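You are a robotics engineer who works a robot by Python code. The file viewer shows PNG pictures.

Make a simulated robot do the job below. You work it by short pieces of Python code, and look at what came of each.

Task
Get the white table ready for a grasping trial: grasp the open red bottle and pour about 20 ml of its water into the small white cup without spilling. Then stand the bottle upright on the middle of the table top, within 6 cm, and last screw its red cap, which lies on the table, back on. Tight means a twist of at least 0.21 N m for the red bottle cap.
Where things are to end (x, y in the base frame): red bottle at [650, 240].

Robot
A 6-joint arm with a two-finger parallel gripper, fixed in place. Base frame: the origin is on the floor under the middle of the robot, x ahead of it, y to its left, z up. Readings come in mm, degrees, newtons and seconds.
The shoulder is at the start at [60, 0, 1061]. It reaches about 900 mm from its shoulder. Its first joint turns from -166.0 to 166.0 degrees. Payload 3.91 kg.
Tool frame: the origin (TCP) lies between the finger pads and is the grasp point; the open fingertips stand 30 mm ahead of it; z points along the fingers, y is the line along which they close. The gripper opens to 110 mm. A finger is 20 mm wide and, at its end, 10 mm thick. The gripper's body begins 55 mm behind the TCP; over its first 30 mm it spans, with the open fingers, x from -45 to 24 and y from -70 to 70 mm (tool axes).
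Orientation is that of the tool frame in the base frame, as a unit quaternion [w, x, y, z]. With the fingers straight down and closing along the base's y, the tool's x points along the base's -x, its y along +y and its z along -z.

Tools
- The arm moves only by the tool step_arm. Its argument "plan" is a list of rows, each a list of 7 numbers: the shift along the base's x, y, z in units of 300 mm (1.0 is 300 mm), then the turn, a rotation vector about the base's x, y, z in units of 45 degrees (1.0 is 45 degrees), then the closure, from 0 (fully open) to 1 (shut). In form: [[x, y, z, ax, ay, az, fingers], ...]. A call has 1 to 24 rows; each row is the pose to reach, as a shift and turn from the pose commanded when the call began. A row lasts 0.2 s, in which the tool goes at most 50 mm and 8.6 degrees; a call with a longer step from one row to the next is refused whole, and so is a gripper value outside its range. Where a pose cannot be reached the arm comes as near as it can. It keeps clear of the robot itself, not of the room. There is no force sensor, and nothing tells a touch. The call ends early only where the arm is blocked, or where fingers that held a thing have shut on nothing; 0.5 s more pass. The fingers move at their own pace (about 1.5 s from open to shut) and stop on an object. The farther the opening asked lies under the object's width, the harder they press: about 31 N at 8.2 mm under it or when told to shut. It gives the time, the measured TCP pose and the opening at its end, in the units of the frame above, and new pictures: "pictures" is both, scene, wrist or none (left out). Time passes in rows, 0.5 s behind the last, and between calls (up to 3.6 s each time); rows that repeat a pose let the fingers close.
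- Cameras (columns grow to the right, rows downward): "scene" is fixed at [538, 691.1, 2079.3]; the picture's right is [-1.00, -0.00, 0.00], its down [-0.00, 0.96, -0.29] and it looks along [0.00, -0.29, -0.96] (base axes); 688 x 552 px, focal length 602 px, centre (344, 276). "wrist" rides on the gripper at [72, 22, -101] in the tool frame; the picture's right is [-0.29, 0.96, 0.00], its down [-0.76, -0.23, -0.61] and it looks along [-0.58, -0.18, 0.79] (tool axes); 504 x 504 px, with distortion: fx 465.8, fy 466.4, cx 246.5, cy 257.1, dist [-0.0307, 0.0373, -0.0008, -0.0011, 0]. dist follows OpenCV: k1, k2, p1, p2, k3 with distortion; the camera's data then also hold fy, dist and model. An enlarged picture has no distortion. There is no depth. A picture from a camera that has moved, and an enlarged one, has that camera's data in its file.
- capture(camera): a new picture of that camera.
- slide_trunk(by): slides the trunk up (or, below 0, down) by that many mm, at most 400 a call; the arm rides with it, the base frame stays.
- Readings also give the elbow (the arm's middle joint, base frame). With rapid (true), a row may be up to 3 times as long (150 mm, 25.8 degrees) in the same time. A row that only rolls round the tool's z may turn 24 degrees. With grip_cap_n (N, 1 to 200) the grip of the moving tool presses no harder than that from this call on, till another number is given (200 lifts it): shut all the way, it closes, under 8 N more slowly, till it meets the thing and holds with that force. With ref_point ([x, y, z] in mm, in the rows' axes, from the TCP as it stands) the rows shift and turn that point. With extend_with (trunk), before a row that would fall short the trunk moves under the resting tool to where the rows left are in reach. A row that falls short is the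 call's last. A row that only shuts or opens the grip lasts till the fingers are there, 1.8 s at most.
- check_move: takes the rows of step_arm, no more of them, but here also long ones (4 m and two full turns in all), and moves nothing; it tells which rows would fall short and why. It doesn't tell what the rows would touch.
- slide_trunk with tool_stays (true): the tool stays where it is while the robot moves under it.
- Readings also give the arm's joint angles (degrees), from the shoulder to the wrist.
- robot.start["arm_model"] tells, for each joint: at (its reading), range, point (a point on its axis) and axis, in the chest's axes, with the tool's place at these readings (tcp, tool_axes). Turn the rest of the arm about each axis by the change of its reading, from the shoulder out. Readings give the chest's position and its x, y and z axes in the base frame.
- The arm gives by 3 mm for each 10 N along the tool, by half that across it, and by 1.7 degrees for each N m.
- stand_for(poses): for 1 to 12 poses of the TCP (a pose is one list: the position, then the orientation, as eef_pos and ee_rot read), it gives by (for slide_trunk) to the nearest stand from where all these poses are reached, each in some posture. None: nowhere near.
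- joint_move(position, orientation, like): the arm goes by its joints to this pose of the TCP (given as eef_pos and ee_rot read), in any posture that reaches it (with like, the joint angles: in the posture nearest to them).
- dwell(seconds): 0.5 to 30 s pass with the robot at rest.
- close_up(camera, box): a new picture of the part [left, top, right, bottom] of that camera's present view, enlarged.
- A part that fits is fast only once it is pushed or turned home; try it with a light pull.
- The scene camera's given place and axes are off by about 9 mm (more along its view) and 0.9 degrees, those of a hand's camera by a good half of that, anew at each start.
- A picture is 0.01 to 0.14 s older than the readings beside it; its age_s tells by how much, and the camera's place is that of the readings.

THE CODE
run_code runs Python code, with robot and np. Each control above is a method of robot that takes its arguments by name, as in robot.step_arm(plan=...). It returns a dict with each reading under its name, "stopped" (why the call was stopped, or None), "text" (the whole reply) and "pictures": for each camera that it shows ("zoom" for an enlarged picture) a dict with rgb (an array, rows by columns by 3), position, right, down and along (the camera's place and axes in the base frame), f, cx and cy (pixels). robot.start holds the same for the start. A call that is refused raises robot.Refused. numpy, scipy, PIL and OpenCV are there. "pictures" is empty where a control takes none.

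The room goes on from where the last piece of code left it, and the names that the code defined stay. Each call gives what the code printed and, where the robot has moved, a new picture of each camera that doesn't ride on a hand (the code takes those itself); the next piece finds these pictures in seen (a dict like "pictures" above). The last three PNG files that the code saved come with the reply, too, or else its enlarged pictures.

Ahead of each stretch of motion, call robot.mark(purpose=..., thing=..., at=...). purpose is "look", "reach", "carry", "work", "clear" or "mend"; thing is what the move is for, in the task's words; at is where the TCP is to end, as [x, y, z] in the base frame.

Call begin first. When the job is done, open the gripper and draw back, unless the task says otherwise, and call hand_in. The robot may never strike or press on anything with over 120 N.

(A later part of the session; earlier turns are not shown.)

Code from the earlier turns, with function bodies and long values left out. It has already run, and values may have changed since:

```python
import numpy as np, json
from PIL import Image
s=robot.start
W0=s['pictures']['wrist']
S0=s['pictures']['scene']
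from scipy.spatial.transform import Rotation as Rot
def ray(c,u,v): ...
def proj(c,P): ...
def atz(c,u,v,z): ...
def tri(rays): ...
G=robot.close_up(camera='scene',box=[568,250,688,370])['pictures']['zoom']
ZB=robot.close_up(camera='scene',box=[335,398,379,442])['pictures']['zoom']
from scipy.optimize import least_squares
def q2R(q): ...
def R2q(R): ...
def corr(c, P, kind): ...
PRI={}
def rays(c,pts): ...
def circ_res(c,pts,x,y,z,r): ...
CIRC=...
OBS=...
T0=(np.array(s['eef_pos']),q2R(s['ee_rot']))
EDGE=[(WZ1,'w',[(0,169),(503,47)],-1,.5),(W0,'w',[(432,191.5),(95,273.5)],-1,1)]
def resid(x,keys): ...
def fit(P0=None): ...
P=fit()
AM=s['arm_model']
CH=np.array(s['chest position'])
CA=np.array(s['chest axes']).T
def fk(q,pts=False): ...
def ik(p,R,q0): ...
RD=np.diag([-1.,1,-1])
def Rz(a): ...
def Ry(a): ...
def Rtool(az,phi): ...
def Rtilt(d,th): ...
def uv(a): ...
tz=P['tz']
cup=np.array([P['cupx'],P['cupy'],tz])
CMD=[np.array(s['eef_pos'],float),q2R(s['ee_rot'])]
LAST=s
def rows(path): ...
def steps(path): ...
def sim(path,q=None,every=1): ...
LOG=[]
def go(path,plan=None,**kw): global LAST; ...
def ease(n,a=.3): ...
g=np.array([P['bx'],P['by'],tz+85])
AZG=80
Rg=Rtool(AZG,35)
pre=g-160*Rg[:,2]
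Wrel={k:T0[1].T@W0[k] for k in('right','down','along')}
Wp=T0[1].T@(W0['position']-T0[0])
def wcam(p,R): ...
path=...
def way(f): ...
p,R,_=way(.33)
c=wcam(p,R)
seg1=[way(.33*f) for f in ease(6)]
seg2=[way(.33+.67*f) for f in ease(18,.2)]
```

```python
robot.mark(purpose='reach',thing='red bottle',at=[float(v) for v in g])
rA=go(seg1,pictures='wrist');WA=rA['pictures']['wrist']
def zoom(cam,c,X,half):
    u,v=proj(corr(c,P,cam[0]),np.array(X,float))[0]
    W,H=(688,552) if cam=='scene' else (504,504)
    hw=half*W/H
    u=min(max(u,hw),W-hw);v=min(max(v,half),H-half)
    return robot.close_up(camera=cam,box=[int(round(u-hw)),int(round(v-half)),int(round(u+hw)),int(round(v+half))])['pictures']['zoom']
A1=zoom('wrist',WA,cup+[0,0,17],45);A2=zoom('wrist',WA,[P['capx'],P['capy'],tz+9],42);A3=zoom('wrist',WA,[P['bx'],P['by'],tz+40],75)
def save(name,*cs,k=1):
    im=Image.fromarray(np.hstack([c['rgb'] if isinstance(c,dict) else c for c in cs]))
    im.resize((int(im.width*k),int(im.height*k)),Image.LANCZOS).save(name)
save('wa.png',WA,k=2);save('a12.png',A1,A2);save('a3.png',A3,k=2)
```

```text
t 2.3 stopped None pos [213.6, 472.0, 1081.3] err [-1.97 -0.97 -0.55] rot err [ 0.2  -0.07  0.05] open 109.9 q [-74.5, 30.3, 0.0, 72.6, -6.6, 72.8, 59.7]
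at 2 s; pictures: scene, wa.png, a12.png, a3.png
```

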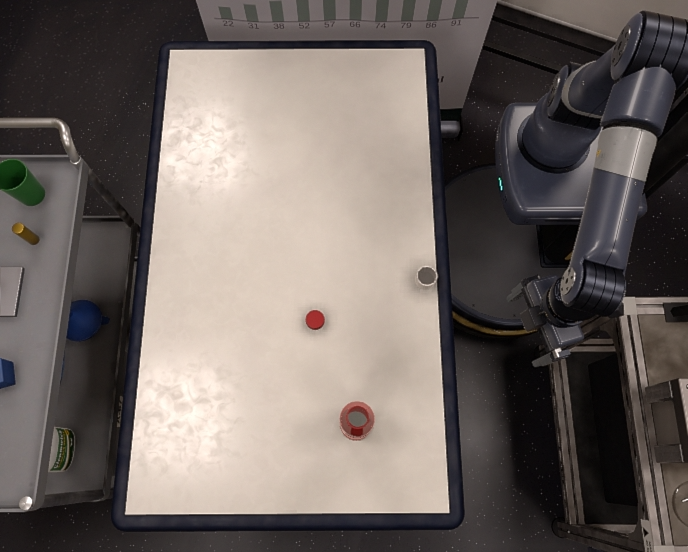

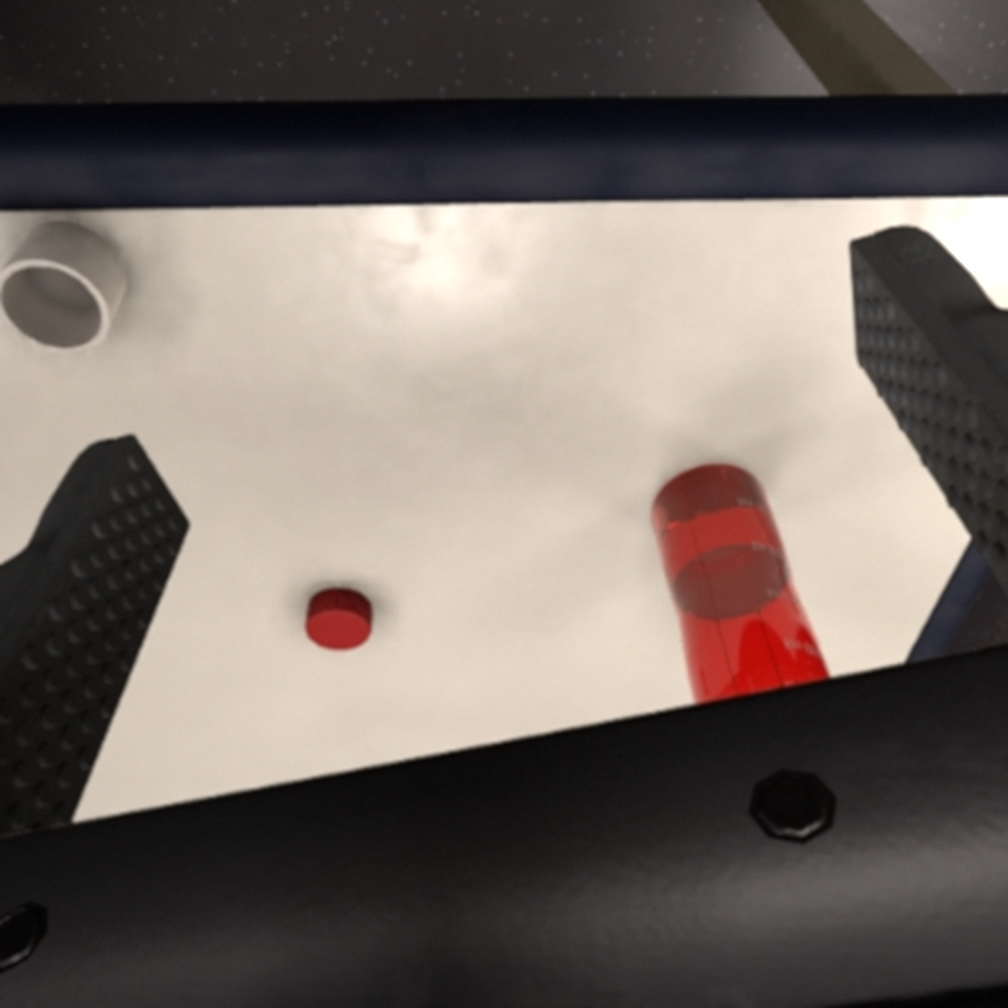

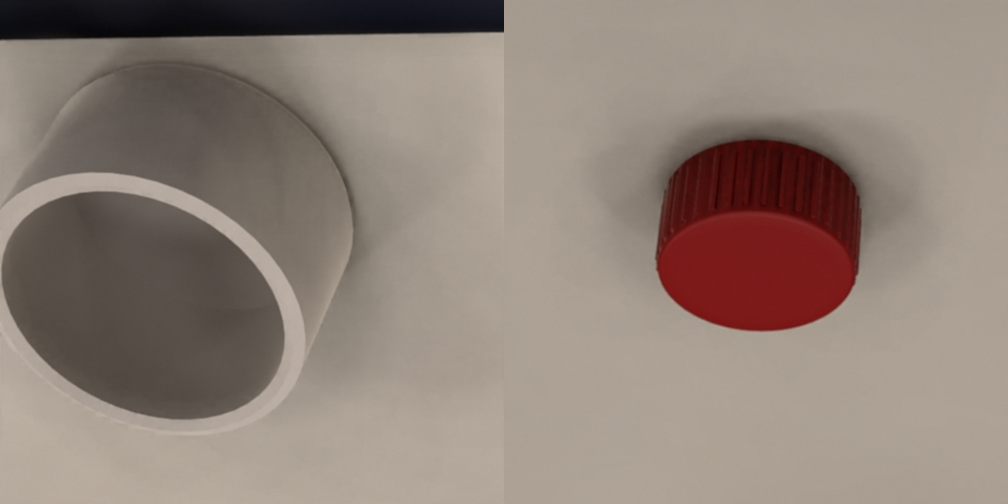

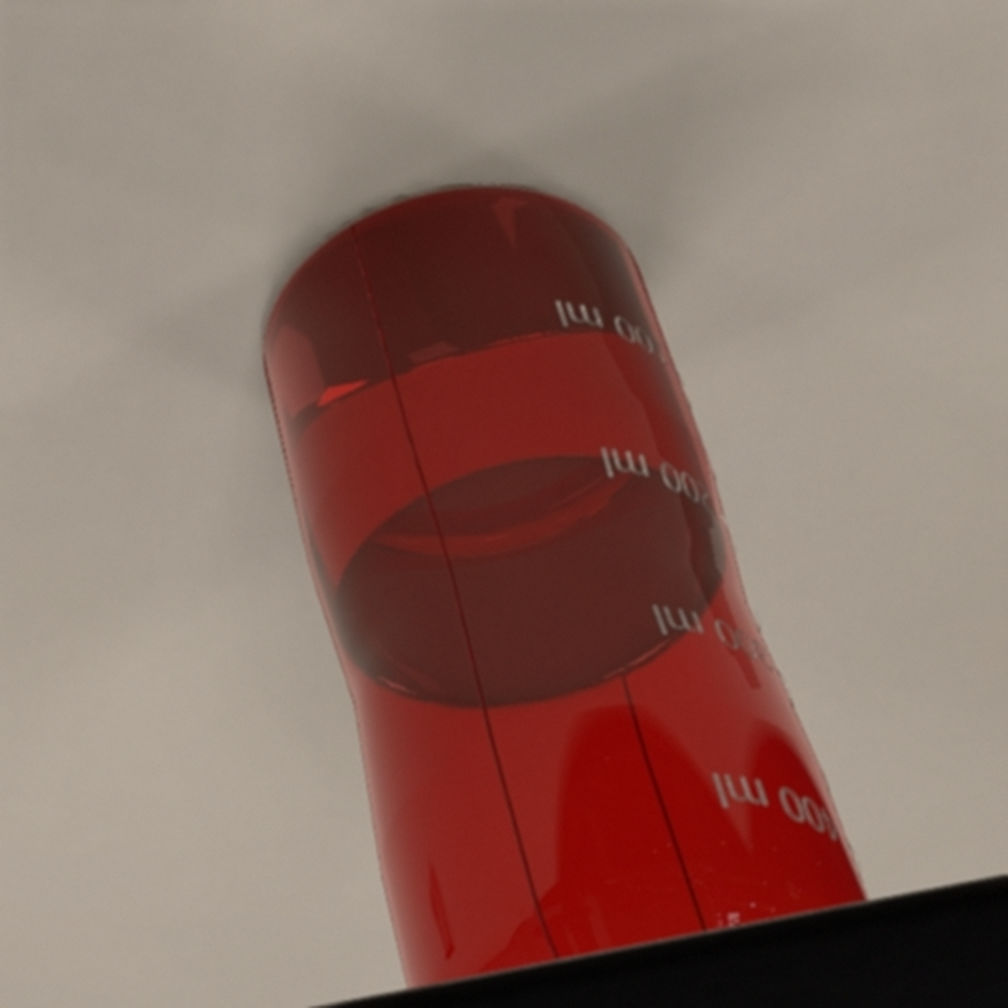

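```python
OBS+=[(A1,'w','cup_out',[(100,173),(306,345),(190,435),(230,216)],.25),
(A1,'w','cup_in',[(100,191),(285,343),(187,419),(2,270)],.25),
(A1,'w','cup_base',[(165,63),(353,225),(300,121),(90,84)],.4),
(A2,'w','cap_top',[(258,331),(154,268),(352,272),(250,210)],.4),
(A2,'w','cap_base',[(250,139),(190,154),(320,160)],.3),
(A3,'w','b_base',[(240,92),(177,111),(133,165),(305,113)],.5)]
EDGE+=[(A1,'w',[(0,40),(503,32)],-1,.5),(WA,'w',[(500,97.8),(250,101.3)],-1,.7)]
P=fit(P)
print(WA['position'],A1['position'])
GA=zoom('scene',S0,np.array(rA['eef_pos'])+[0,0,20],55)
rB=go(seg2,pictures='wrist');WB=rB['pictures']['wrist']
B1=zoom('wrist',WB,[P['bx'],P['by'],P['tz']+180],85);B2=zoom('wrist',WB,[P['bx'],P['by'],P['tz']+80],100)
save('wb.png',WB,k=2);save('b1.png',B1,k=2);save('b2.png',B2,k=2)
```

```text
chi2 78.10283048491128 86
sx=5.76±2.51, sy=3.82±3.09, sz=-3.39±3.42, sa=0.66±0.09, sb=-0.00±0.08, sc=-0.10±0.13, wx=3.27±1.85, wy=0.97±3.07, wz=6.13±2.37, wa=-0.17±0.11, wb=0.29±0.15, wc=-0.73±0.12, tz=783.86±4.66, tw=326.03±1.35, tl=554.62±2.29, tx=649.46±2.45, ty=235.40±2.47, tyaw=0.49±0.14, cupx=350.12±1.83, cupy=298.19±1.95, cupr=23.12±0.13, cupri=20.21±0.12, cuph=33.82±0.35, bx=507.73±1.79, by=615.49±1.75, br=32.04±0.28, bH=200.57±6.52, nr=20.21±0.18, nri=17.34±0.16, bS=164.67±6.62, capx=595.38±2.19, capy=393.22±2.05, capr=20.67±0.15, caph=18.23±0.45
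[ 125.2  468.9 1172.2] [ 125.2  468.9 1172.2]
t 6.3 stopped None pos [485.8, 487.9, 962.0] err [-0.34 -2.08  0.25] rot err [-0.22  0.15 -0.09] open 109.9 q [-39.0, 51.2, 0.0, 77.1, 82.5, 32.8, -107.7]
at 6 s; pictures: scene, wb.png, b1.png, b2.png
```

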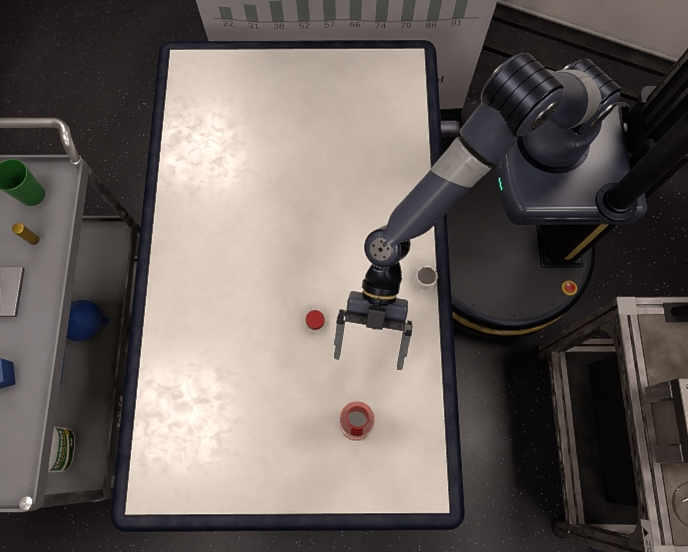

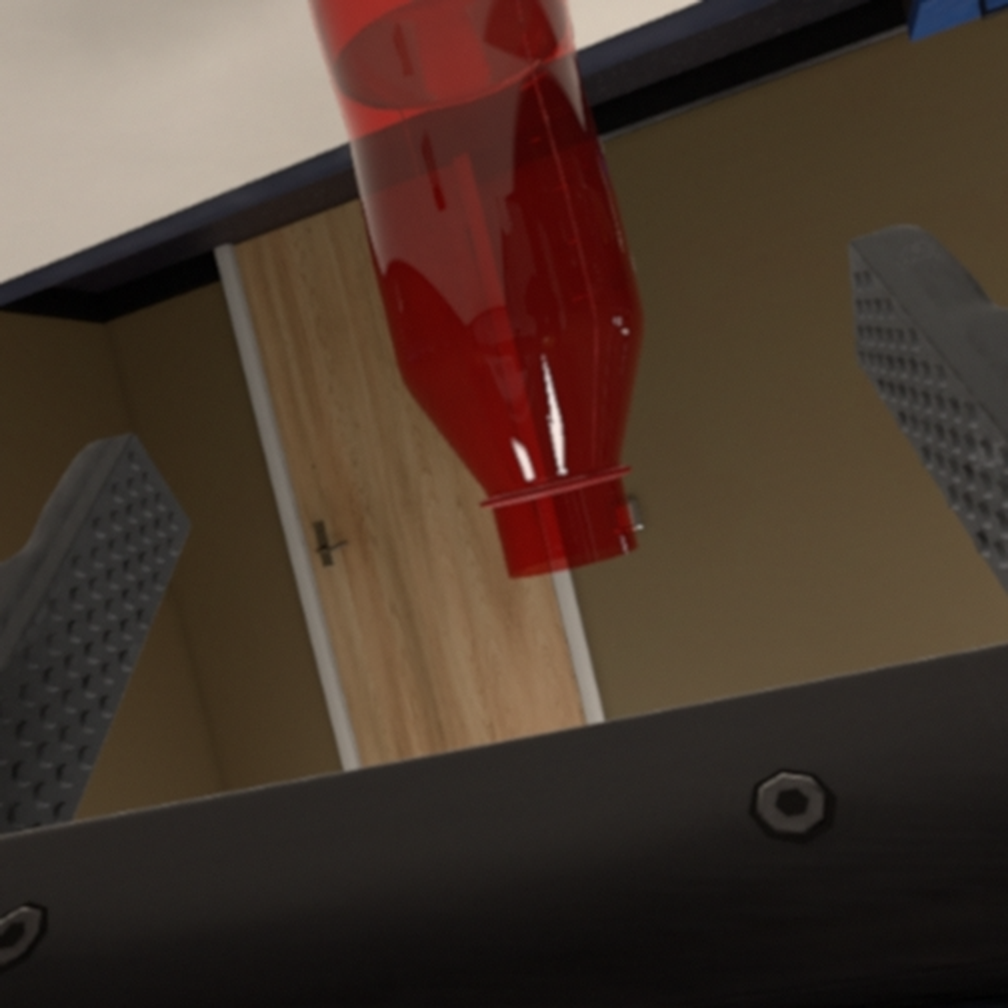

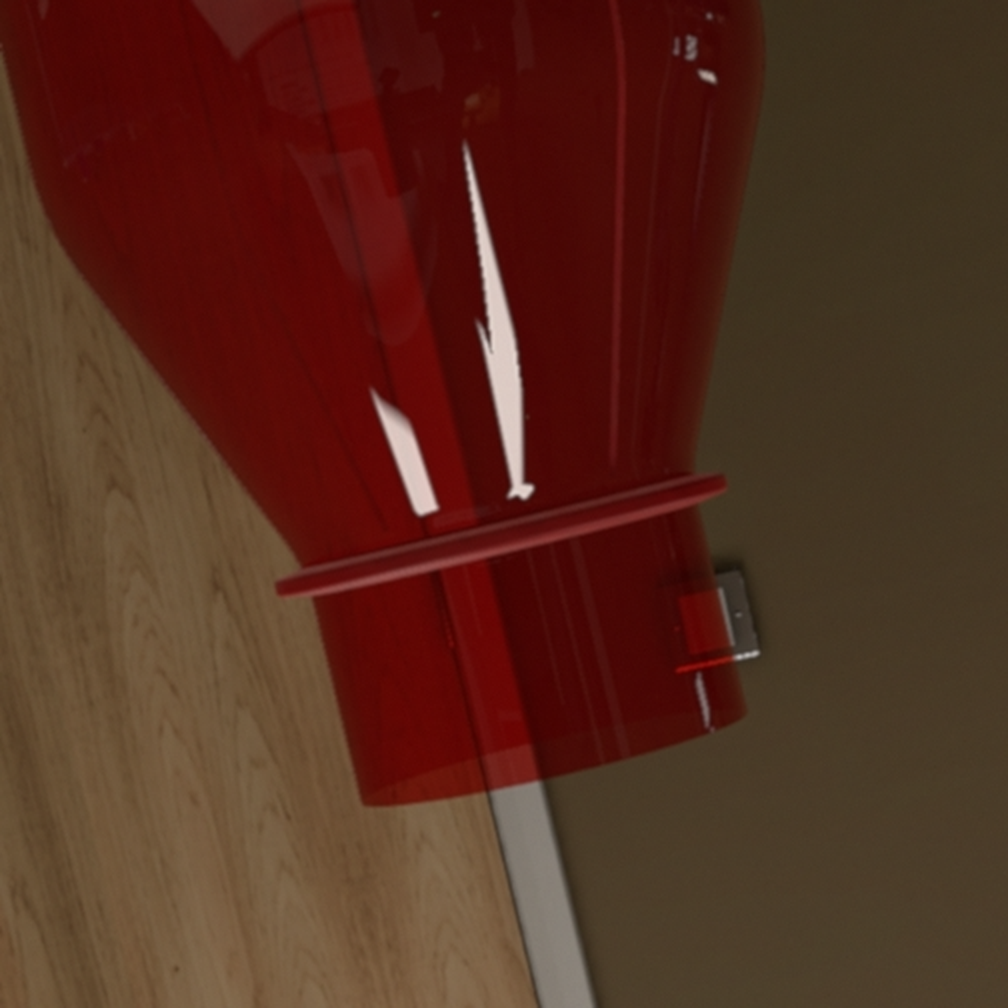

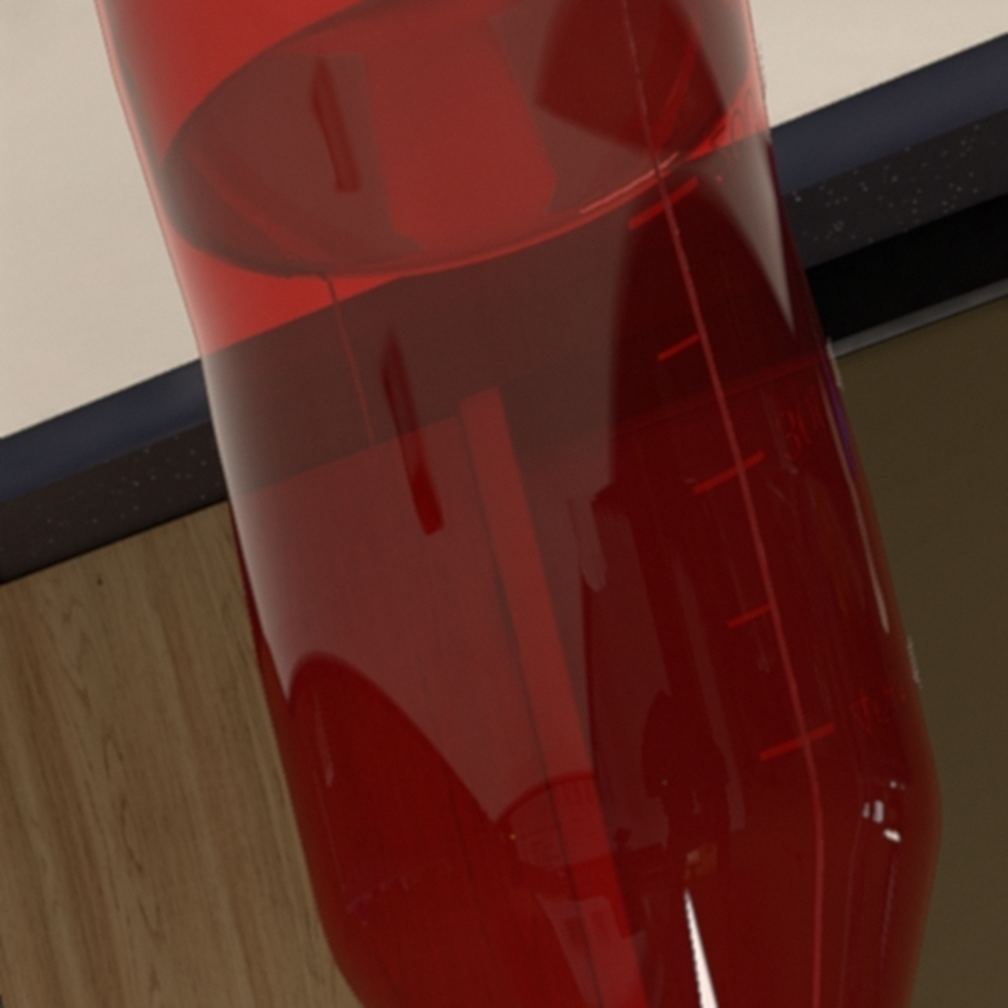

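```python
GB=zoom('scene',S0,np.array(rB['eef_pos'])+[0,0,0],42)
FL=robot.close_up(camera='wrist',box=[0,190,130,320])['pictures']['zoom'];FR=robot.close_up(camera='wrist',box=[374,90,504,220])['pictures']['zoom']
save('gb.png',GB,k=2);save('ga.png',GA,k=2);save('f.png',FL,FR,k=1.5)
TB=(np.array(rB['eef_pos']),q2R(rB['ee_rot']));TA=(np.array(rA['eef_pos']),q2R(rA['ee_rot']))
for T,W in((T0,W0),(TA,WA),(TB,WB)):print(T[1].T@(W['position']-T[0]),(T[1].T@W['along']).round(4).tolist(),(T[1].T@W['right']).round(4).tolist())
for X in ([10,-55,30],[-10,-55,30],[10,55,30],[-10,55,30]):
    print(X,2*proj(corr(GB,P,'s'),TB[0]+TB[1]@X),2*proj(corr(GA,P,'s'),TA[0]+TA[1]@X),2*proj(corr(WB,P,'w'),TB[0]+TB[1]@X))
```

```text
[  73.     21.49 -102.49] [-0.5813, -0.1755, 0.7945] [-0.2922, 0.9563, -0.0026]
[  72.9    22.58 -101.31] [-0.5819, -0.1758, 0.794] [-0.29, 0.957, -0.0006]
[  71.13   23.16 -102.16] [-0.5823, -0.1757, 0.7938] [-0.2896, 0.9572, -0.0006]
[10, -55, 30] [[292.87 639.37]] [[515.13 320.27]] [[109.62 399.89]]
[-10, -55, 30] [[277.14 698.22]] [[413.98 347.11]] [[169.8  497.11]]
[10, 55, 30] [[1037.12  773.37]] [[750.34 914.72]] [[814.37 211.15]]
[-10, 55, 30] [[1033.85  834.8 ]] [[647.02 944.81]] [[824.4  336.83]]
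at 6 s; pictures: gb.png, ga.png, f.png
```

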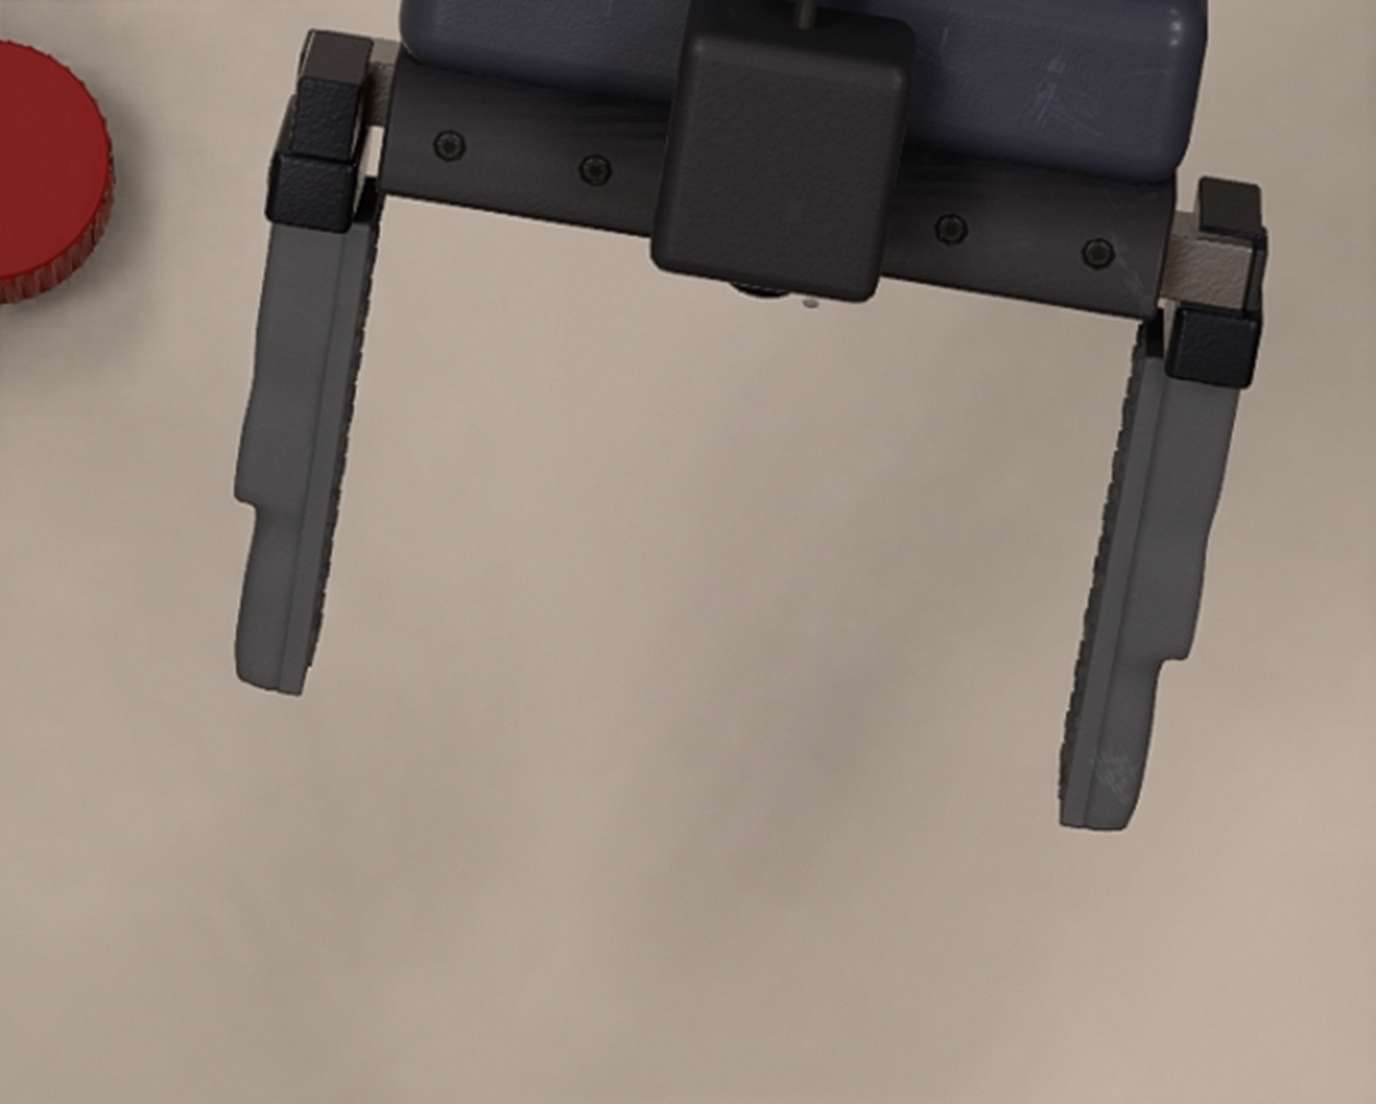

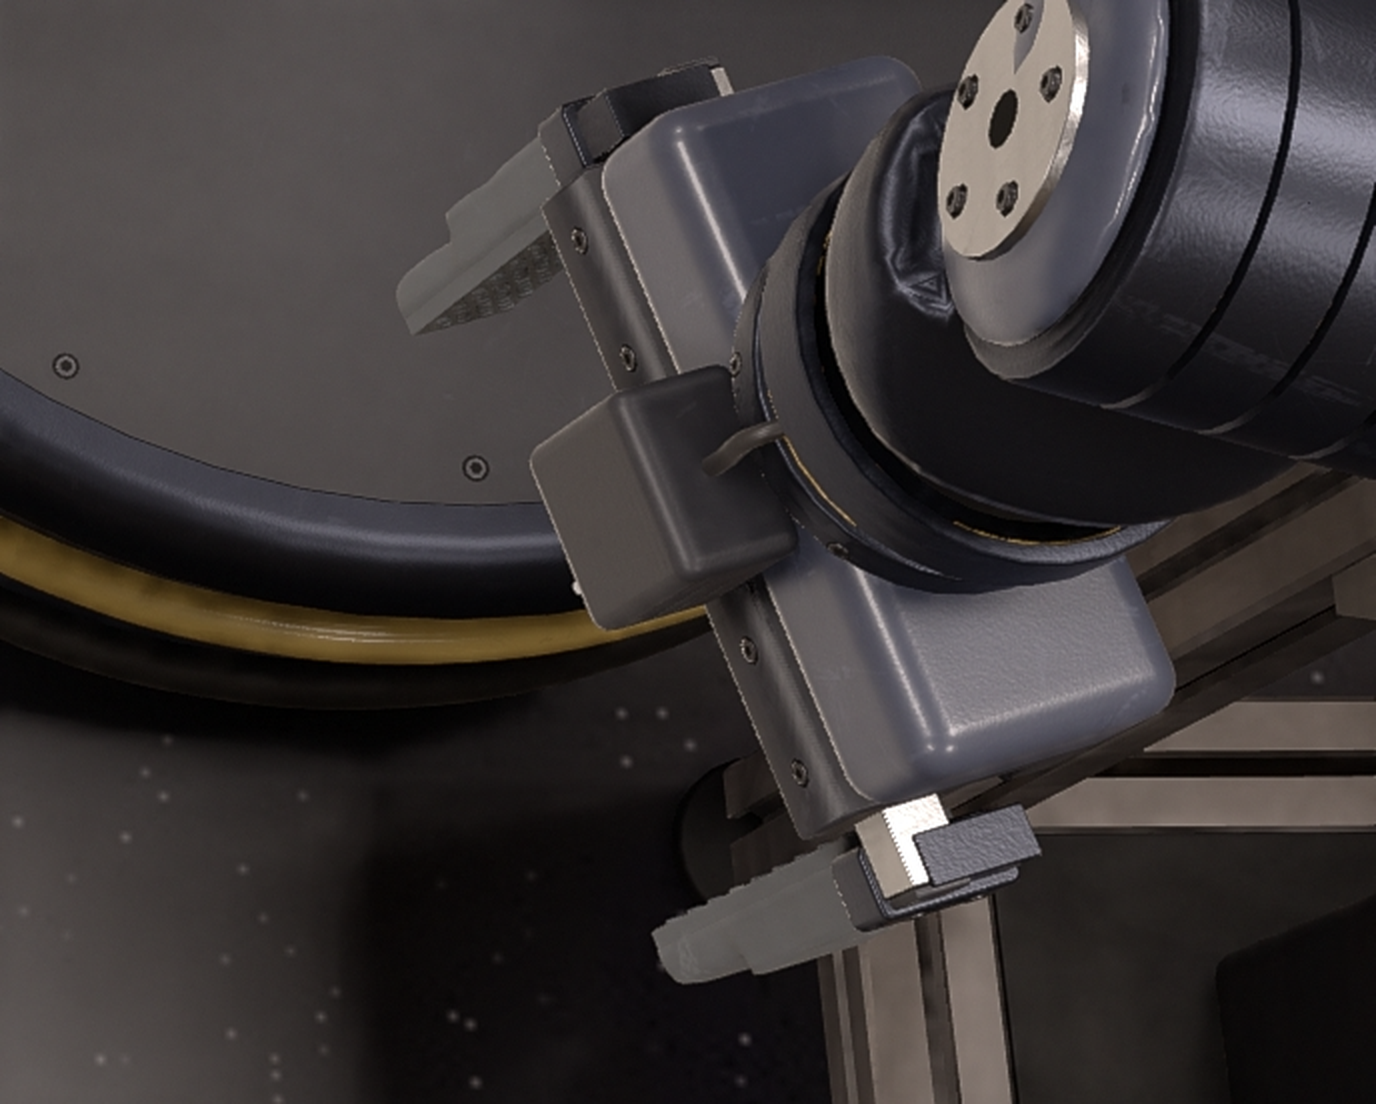

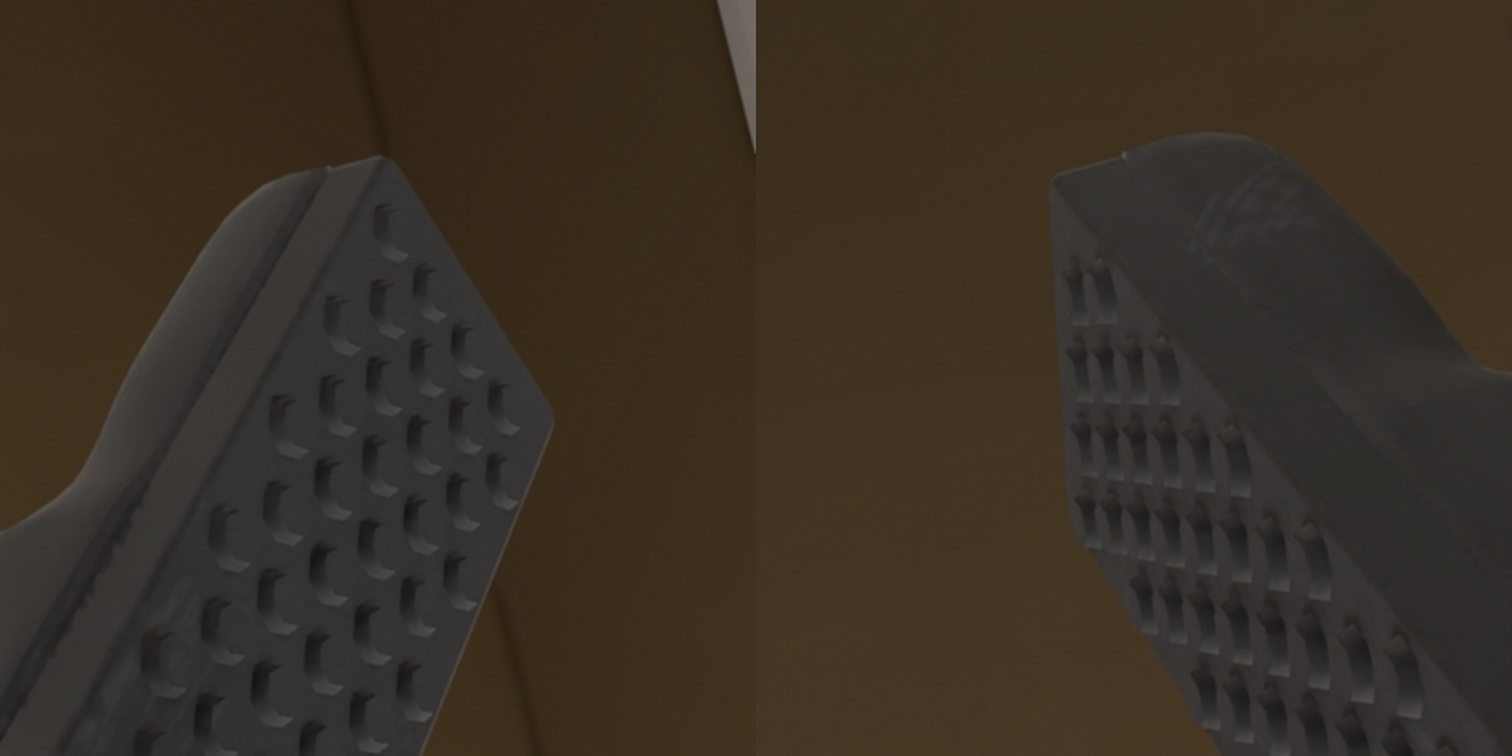

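```python
def camA(c):
    A=np.stack([c['right'],c['down'],c['along']],1);U,_,Vt=np.linalg.svd(A);return U@Vt
REL=[(T0,W0),(TA,WA),(TB,WB)]
def updrel():
    global Wp,WR
    Wp=np.mean([T[1].T@(W['position']-T[0]) for T,W in REL]+[np.array([72,22,-101.])]*3,0)
    WR=Rot.from_matrix([T[1].T@camA(W) for T,W in REL]).mean().as_matrix()
updrel()
def tool_of(W,T=None):
    R=camA(W)@WR.T;p=W['position']-R@Wp
    if T is not None:
        p=(p+T[0])/2;R=Rot.from_matrix([R,T[1]]).mean().as_matrix()
    return p,R
def intool(c):
    d={a:b for a,b in c.items() if a!='rgb'};d.update(position=Wp,right=WR[:,0],down=WR[:,1],along=WR[:,2]);return d
VIEWS={}
def addview(name,W):
    VIEWS[tuple(W['position'])]=name
    for a in 'xyz':PRI[name+a]=(0,.6)
    for a in 'abc':PRI[name+a]=(0,.08)
for n,W in (('v0',W0),('vA',WA),('vB',WB)):addview(n,W)
def corr(c,P,kind):
    A=camA(c);ks=[kind];n=VIEWS.get(tuple(c['position']))
    if n and n+'x' in P:ks.append(n)
    dp=sum(np.array([P[k+'x'],P[k+'y'],P[k+'z']]) for k in ks);dr=sum(np.radians([P[k+'a'],P[k+'b'],P[k+'c']]) for k in ks)
    B=A@Rot.from_rotvec(dr).as_matrix()
    d={a:b for a,b in c.items() if a!='rgb'}
    d.update(position=np.array(c['position'])+A@dp,right=B[:,0],down=B[:,1],along=B[:,2]);return d
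PRI.update(fx=(10,.5),fy=(55.4,.5),fz=(30,.5),fH=(180,50),fr=(20,10))
def tip(P,a,b):return np.array([a*P['fx'],b*P['fy'],P['fz']])
def ptres(c,uv_,X):
    o,d=rays(c,uv_);e=X-o-d[0]*((X-o)@d[0]);return np.array([e@c['right'],e@c['down']])
def f_tips(P):
    R=[]
    for c,u,a,b in ((FL,(387,154),1,-1),(FL,(557,418),-1,-1),(FR,(294,177),1,1),(FR,(312,520),-1,1)):
        R.append(ptres(corr(intool(c),P,'w'),np.array(u)/1.5,tip(P,a,b))/.25)
    for c,W,T,u,a,b in ((GB,WB,TB,(302,696),-1,-1),(GB,WB,TB,(1060,825),-1,1),(GA,WA,TA,(412,335),-1,-1),(GA,WA,TA,(651,934),-1,1),(G,W0,T0,(610,323),-1,-1)):
        p,Rr=tool_of(W,T);R.append(ptres(corr(c,P,'s'),np.array(u)/2,p+Rr@tip(P,a,b))/.8)
    return np.concatenate(R)
EXTRA=[f_tips]
CIRC['fl']=lambda P:(P['bx'],P['by'],P['tz']+P['fH'],P['fr'])
OBS=[o for o in OBS if o[2] not in('n_out','n_in')]
OBS+=[(ZB,'s','fl',[(352,98),(494.5,245),(352,389.5),(209,242)],.2),
(B1,'w','n_out',np.array([(400,805),(540,780),(650,751),(720,727),(520,745),(620,722)])/2,.2)]
def sil(c,pts,x,y):
    o,d=rays(c,pts);h=np.linalg.norm(d[:,:2],axis=1);u=d[:,:2]/h[:,None];v=np.array([x,y])-o[:2]
    return u[:,0]*v[1]-u[:,1]*v[0], o[2]+d[:,2]/h*(u@v)
def f_sil(P):
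    c=corr(B1,P,'w');R=[]
    r,z=sil(c,np.array([(315,605),(361,798),(701,512),(747,710)])/2,P['bx'],P['by']);R.append((abs(r)-P['nr'])/.15)
    r,z=sil(c,np.array([(276,587),(726,483)])/2,P['bx'],P['by']);R+=[(abs(r)-P['fr'])/.15,(z-P['tz']-P['fH'])/.2]
    r,z=sil(c,np.array([(35,180),(763,15)])/2,P['bx'],P['by']);R+=[(abs(r)-P['br'])/.2,(z-P['tz']-P['bS'])/2]
    return np.concatenate(R)
EXTRA.append(f_sil)
PRI['tx']=(650,6);PRI['ty']=(240,6)
P=fit(P)
def redmask(c):
    a=c['rgb'].astype(float);return (a[...,0]-a[...,1])/(a[...,0]+a[...,1]+8)>.17
prof=[]
for c in (B1,B2,A3):
    cc=corr(c,P,'w');m=redmask(c);vv,uu=np.mgrid[0:504,0:504]
    r,z=sil(cc,np.stack([uu.ravel(),vv.ravel()],1),P['bx'],P['by']);z=z-P['tz'];m=m.ravel()
    o=[]
    for zz in range(5,210,5):
        k=m&(abs(z-zz)<.5)&(abs(r)<36)
        if k.sum()>20:o.append((zz,round(r[k].min(),1),round(r[k].max(),1)))
    print([tuple(map(float,a)) for a in o])
wp=np.array([(163,185),(200,100),(300,27),(330,277),(450,265),(550,232),(230,262),(700,140)])/2
rr=least_squares(lambda x:circ_res(corr(B2,P,'w'),wp,P['bx'],P['by'],P['tz']+x[0],x[1]),[70,30]);print('water',rr.x,rr.fun)
```

```text
chi2 88.24802121137193 118
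sx=-0.51±1.57, sy=5.36±1.40, sz=-14.70±1.86, sa=0.82±0.06, sb=0.21±0.08, sc=0.35±0.09, wx=-0.16±0.36, wy=-2.66±0.44, wz=6.18±0.71, wa=-0.39±0.12, wb=0.39±0.11, wc=-0.33±0.08, tz=779.74±1.70, tw=329.83±0.70, tl=561.86±1.19, tx=651.43±0.97, ty=229.22±1.09, tyaw=0.03±0.09, cupx=349.08±0.51, cupy=295.92±0.71, cupr=23.30±0.10, cupri=20.36±0.10, cuph=33.79±0.36, bx=511.20±0.48, by=614.94±0.60, br=33.02±0.14, bH=204.41±1.63, nr=17.80±0.10, nri=17.00±20.00, bS=144.92±2.09, capx=598.07±0.71, capy=390.12±0.74, capr=20.96±0.13, caph=18.15±0.43, v0x=0.29±0.54, v0y=-0.22±0.54, v0z=0.46±0.52, v0a=0.08±0.07, v0b=0.03±0.06, v0c=-0.10±0.06, vAx=0.20±0.51, vAy=-0.11±0.53, vAz=-0.42±0.48, vAa=-0.07±0.07, vAb=0.03±0.06, vAc=0.04±0.06, vBx=-0.27±0.46, vBy=0.25±0.59, vBz=0.14±0.56, vBa=-0.03±0.08, vBb=-0.02±0.07, vBc=0.02±0.07, fx=9.69±0.14, fy=55.54±0.24, fz=29.80±0.47, fH=183.94±1.64, fr=20.75±0.09
[(130.0, 17.4, 33.2), (135.0, -3.4, 33.7), (140.0, -21.8, 33.7), (145.0, -33.1, 33.5), (150.0, -32.1, 32.5), (155.0, -30.2, 33.2), (160.0, -28.0, 28.4), (165.0, -25.7, 32.2), (170.0, -23.5, 24.0), (175.0, -21.4, 21.7), (180.0, -19.1, 19.4), (185.0, -20.7, 20.9), (190.0, -17.9, 18.1), (195.0, -17.7, 18.1), (200.0, -17.9, 18.1), (205.0, -17.7, 18.0)]
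[(50.0, 5.4, 32.0), (55.0, -11.8, 31.6), (60.0, -26.0, 31.3), (65.0, -28.9, 29.8), (70.0, -31.1, 31.7), (75.0, -31.2, 31.5), (80.0, -31.2, 31.1), (85.0, -31.3, 28.5), (90.0, -31.6, 28.2), (95.0, -32.3, 32.6), (100.0, -32.1, 32.9), (105.0, -32.5, 33.1), (110.0, -32.7, 33.4), (115.0, -33.0, 34.7), (120.0, -33.1, 33.7), (125.0, -33.1, 33.7), (130.0, -33.1, 33.7), (135.0, -33.1, 33.6), (140.0, -33.1, 33.7), (145.0, -33.0, 33.5), (150.0, -32.0, 32.5), (155.0, -30.0, 23.8), (160.0, -27.8, 2.5), (165.0, -25.6, -17.5)]
[(5.0, -33.0, 33.4), (10.0, -33.0, 32.1), (15.0, -32.9, 30.7), (20.0, -32.9, 31.3), (25.0, -33.0, 32.2), (30.0, -33.2, 32.3), (35.0, -33.1, 32.1), (40.0, -32.9, 31.7), (45.0, -33.1, 31.5), (50.0, -32.8, 31.1), (55.0, -31.8, 29.2), (60.0, -30.2, 28.9), (65.0, -29.1, 28.1), (70.0, -31.0, 30.8), (75.0, -30.4, 30.3), (80.0, -30.8, 30.6), (85.0, -30.7, 30.9), (90.0, -31.3, 31.2), (95.0, -31.6, 31.5), (100.0, -32.0, 31.8), (105.0, -32.4, 32.1), (110.0, -32.7, 32.5), (115.0, -32.8, 32.5), (120.0, -32.8, 32.6), (125.0, -33.1, 32.6), (130.0, -33.2, 32.7)]
water [66.27 31.44] [-0.07  0.06 -0.01  0.11  0.15 -0.19  0.26 -0.28]
at 6 s; pictures: none, as the robot has not moved
```

```python
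def oncyl(c,pts,x,y,r,far=True):
    o,d=rays(c,pts);h=np.linalg.norm(d[:,:2],axis=1);u=d[:,:2]/h[:,None];v=np.array([x,y])-o[:2]
    lat=u[:,0]*v[1]-u[:,1]*v[0];t=u@v+(1 if far else -1)*np.sqrt(np.array(r)**2-lat**2);return o+d*(t/h)[:,None]
tz=P['tz']
print(oncyl(corr(B2,P,'w'),np.array([(664,204),(678,349),(729,474),(749,617),(797,742)])/2,P['bx'],P['by'],[31.3,31.4,32.4,33,33])-[0,0,tz])
p,Rr=tool_of(WB,TB);o,d=rays(corr(GB,P,'s'),np.array([(765,286),(765,297),(810,308)])/2);o=Rr.T@(o-p);d=d@Rr
print('box corner',o+d*((-45-o[0])/d[:,0])[:,None])
def vol(th,wall=1.5,z0=2,head=0,waist=True):
    z=np.arange(z0,204.4,.2)+.1
    r=np.interp(z,[0,40,55,72,85,115,147,183,205],[33,33,32,31,31.2,33,33,17.8,17.8] if waist else [33]*7+[17.8,17.8])-wall
    t=np.radians(th);rl=17.8-wall
    a=np.clip((-rl+((204.4-z)*np.cos(t)+head)/np.sin(t))/r,-1,1)
    A=r*r*(np.arcsin(a)+np.pi/2+a*np.sqrt(1-a*a))
    return A.sum()*.2/1000,(A*z).sum()/A.sum(),(np.pi*r*r)[z<66.3].sum()*.2/1000
for th in range(78,91):print(th,np.array(vol(th)),np.array(vol(th,wall=2,waist=False)))
PH=22;Rg=Rtool(AZG,PH);HG=76
axis=np.array([P['bx'],P['by'],tz+HG]);g=axis-10*Rg[:,2]
seg3=[(CMD[0]+(g-CMD[0])*f,Rtool(AZG,35+(PH-35)*min(1,f/.7)),0) for f in ease(9)]
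q=sim(seg3,every=3);cup=np.array([P['cupx'],P['cupy'],tz])
for d_ in (80,90):
  qq=q
  for th in (0,20,40,60,75,85,90):
    Rb=Rtilt(d_,th);lip=cup-8*uv(d_)+[0,0,max(60,204*np.cos(np.radians(th))+50)]
    pp=lip-Rb@(17.5*uv(d_)+[0,0,204.4-HG]+10*Rtool(d_,PH)[:,2]);qq,e=ik(pp,Rb@Rtool(d_,PH),qq);print(d_,th,pp,qq,fk(qq,True)[2][5])
```

```text
[[497.22 642.94  69.39]
 [499.75 644.18  85.01]
 [497.32 644.22 100.52]
 [499.18 645.67 116.5 ]
 [496.87 644.67 132.16]]
box corner [[-45.     0.37 -60.3 ]
 [-45.     0.63 -58.7 ]
 [-45.     6.94 -58.21]]
78 [333.78  70.72 195.77] [338.6   71.   193.82]
79 [314.2   70.63 195.77] [319.21  70.89 193.82]
80 [293.8   70.67 195.77] [298.94  70.92 193.82]
81 [272.84  70.84 195.77] [278.06  71.07 193.82]
82 [251.53  71.12 195.77] [256.79  71.34 193.82]
83 [230.03  71.55 195.77] [235.29  71.74 193.82]
84 [208.5   72.12 195.77] [213.74  72.3  193.82]
85 [187.08  72.87 195.77] [192.26  73.03 193.82]
86 [165.92  73.85 195.77] [171.01  73.97 193.82]
87 [145.13  75.11 195.77] [150.1   75.18 193.82]
88 [124.88  76.75 195.77] [129.7   76.75 193.82]
89 [105.32  78.91 195.77] [109.95  78.8  193.82]
90 [ 86.62  81.82 195.77] [ 91.03  81.53 193.82]
0 [487.13 494.86 957.44] [ -39.5    52.75    0.     75.84   84.92   32.64 -109.66] 0.0
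3 [496.28 540.07 917.52] [ -41.67   62.67    0.     68.76  102.46   34.5  -124.75] 0.0
6 [506.21 589.1  874.23] [ -44.2    73.69    0.     56.93  110.68   35.46 -130.  ] 0.0
8 [509.59 605.81 859.48] [ -45.13   77.25    0.     51.77  109.47   34.23 -127.8 ] 0.0
80 0 [343.04 261.68 909.08] [ -16.54   48.95    0.    124.87  114.1    65.35 -173.91] [309.99  74.55 986.01]
80 20 [335.92 221.28 913.45] [ -15.9    34.44    0.    126.99   98.01   42.47 -154.87] [ 309.4    71.35 1050.73]
80 40 [330.21 188.93 907.73] [ -20.35   27.08    0.    124.85   62.99   27.05 -116.7 ] [ 313.41   94.27 1088.78]
80 60 [326.62 168.54 892.59] [-28.19  28.13   0.   120.    13.66  27.58 -63.72] [ 321.55  140.52 1095.61]
80 75 [325.58 162.64 876.13] [-34.71  33.72   0.   114.51  -8.29  37.   -38.47] [ 329.81  187.29 1079.6 ]
80 85 [325.72 163.45 863.32] [-38.82  39.22   0.   109.72 -15.78  45.13 -28.67] [ 336.03  222.51 1059.36]
80 90 [326.04 165.28 866.51] [-40.74  40.79   0.   106.99 -17.79  50.97 -25.76] [ 339.29  240.94 1056.57]
90 0 [349.08 261.15 909.08] [ -13.78   49.49    0.    118.48   98.67   65.64 -167.15] [349.02  71.13 986.01]
90 20 [349.08 220.13 913.45] [ -13.17   36.63    0.    120.3    81.6    47.01 -148.55] [ 348.99   67.87 1050.73]
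90 40 [349.08 187.28 907.73] [ -17.46   29.92    0.    119.01   53.17   34.02 -118.33] [ 348.97   91.14 1088.79]
90 60 [349.08 166.58 892.59] [-25.5   30.29   0.   115.76  14.    31.26 -76.34] [ 348.95  138.12 1095.61]
90 75 [349.08 160.58 876.13] [-32.66  35.02   0.   111.71  -9.72  37.47 -49.42] [ 348.96  185.6  1079.6 ]
90 85 [349.08 161.41 863.32] [-37.41  39.97   0.   107.91 -19.43  44.32 -37.21] [ 348.97  221.37 1059.36]
90 90 [349.08 163.26 866.51] [-39.67  41.35   0.   105.67 -22.25  49.65 -33.38] [ 348.97  240.08 1056.57]
at 6 s; pictures: none, as the robot has not moved
```

```python
errs=[tool_of(W0,T0)[0]-T0[0],tool_of(WA,TA)[0]-LOG[0][0],tool_of(WB,TB)[0]-LOG[1][0]];print(errs)
CMD[0]=CMD[0]+np.mean(errs[1:],0)
seg3=[(CMD[0]+(g-CMD[0])*f,Rtool(AZG,35+(PH-35)*min(1,f/.7)),0.18*f) for f in ease(8)]
print(steps(seg3).max(0))
robot.mark(purpose='reach',thing='red bottle',at=[float(v) for v in g])
rC=go(seg3,pictures='wrist');WC=rC['pictures']['wrist'];TC=(np.array(rC['eef_pos']),q2R(rC['ee_rot']))
GC=zoom('scene',S0,axis,42)
C1=zoom('wrist',WC,[P['bx'],P['by'],tz+25],150)
save('wc.png',WC,k=2);save('gc.png',GC,k=2);save('c1.png',C1,k=2)
print(tool_of(WC,TC)[0]-CMD[0])
```

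```text
[array([-0.45, -0.34,  0.47]), array([-2.35, -0.9 , -0.68]), array([-0.8 , -1.97,  0.91])]
[25.2   2.97]
t 8.9 stopped None pos [509.9, 604.2, 859.2] err [ 0.31 -1.61 -0.28] rot err [0.17 0.22 0.38] open 90.5 q [-44.8, 76.9, 0.0, 52.3, 109.3, 35.0, -127.8]
[ 0.05 -0.67 -0.4 ]
at 9 s; pictures: scene, wc.png, gc.png, c1.png
```

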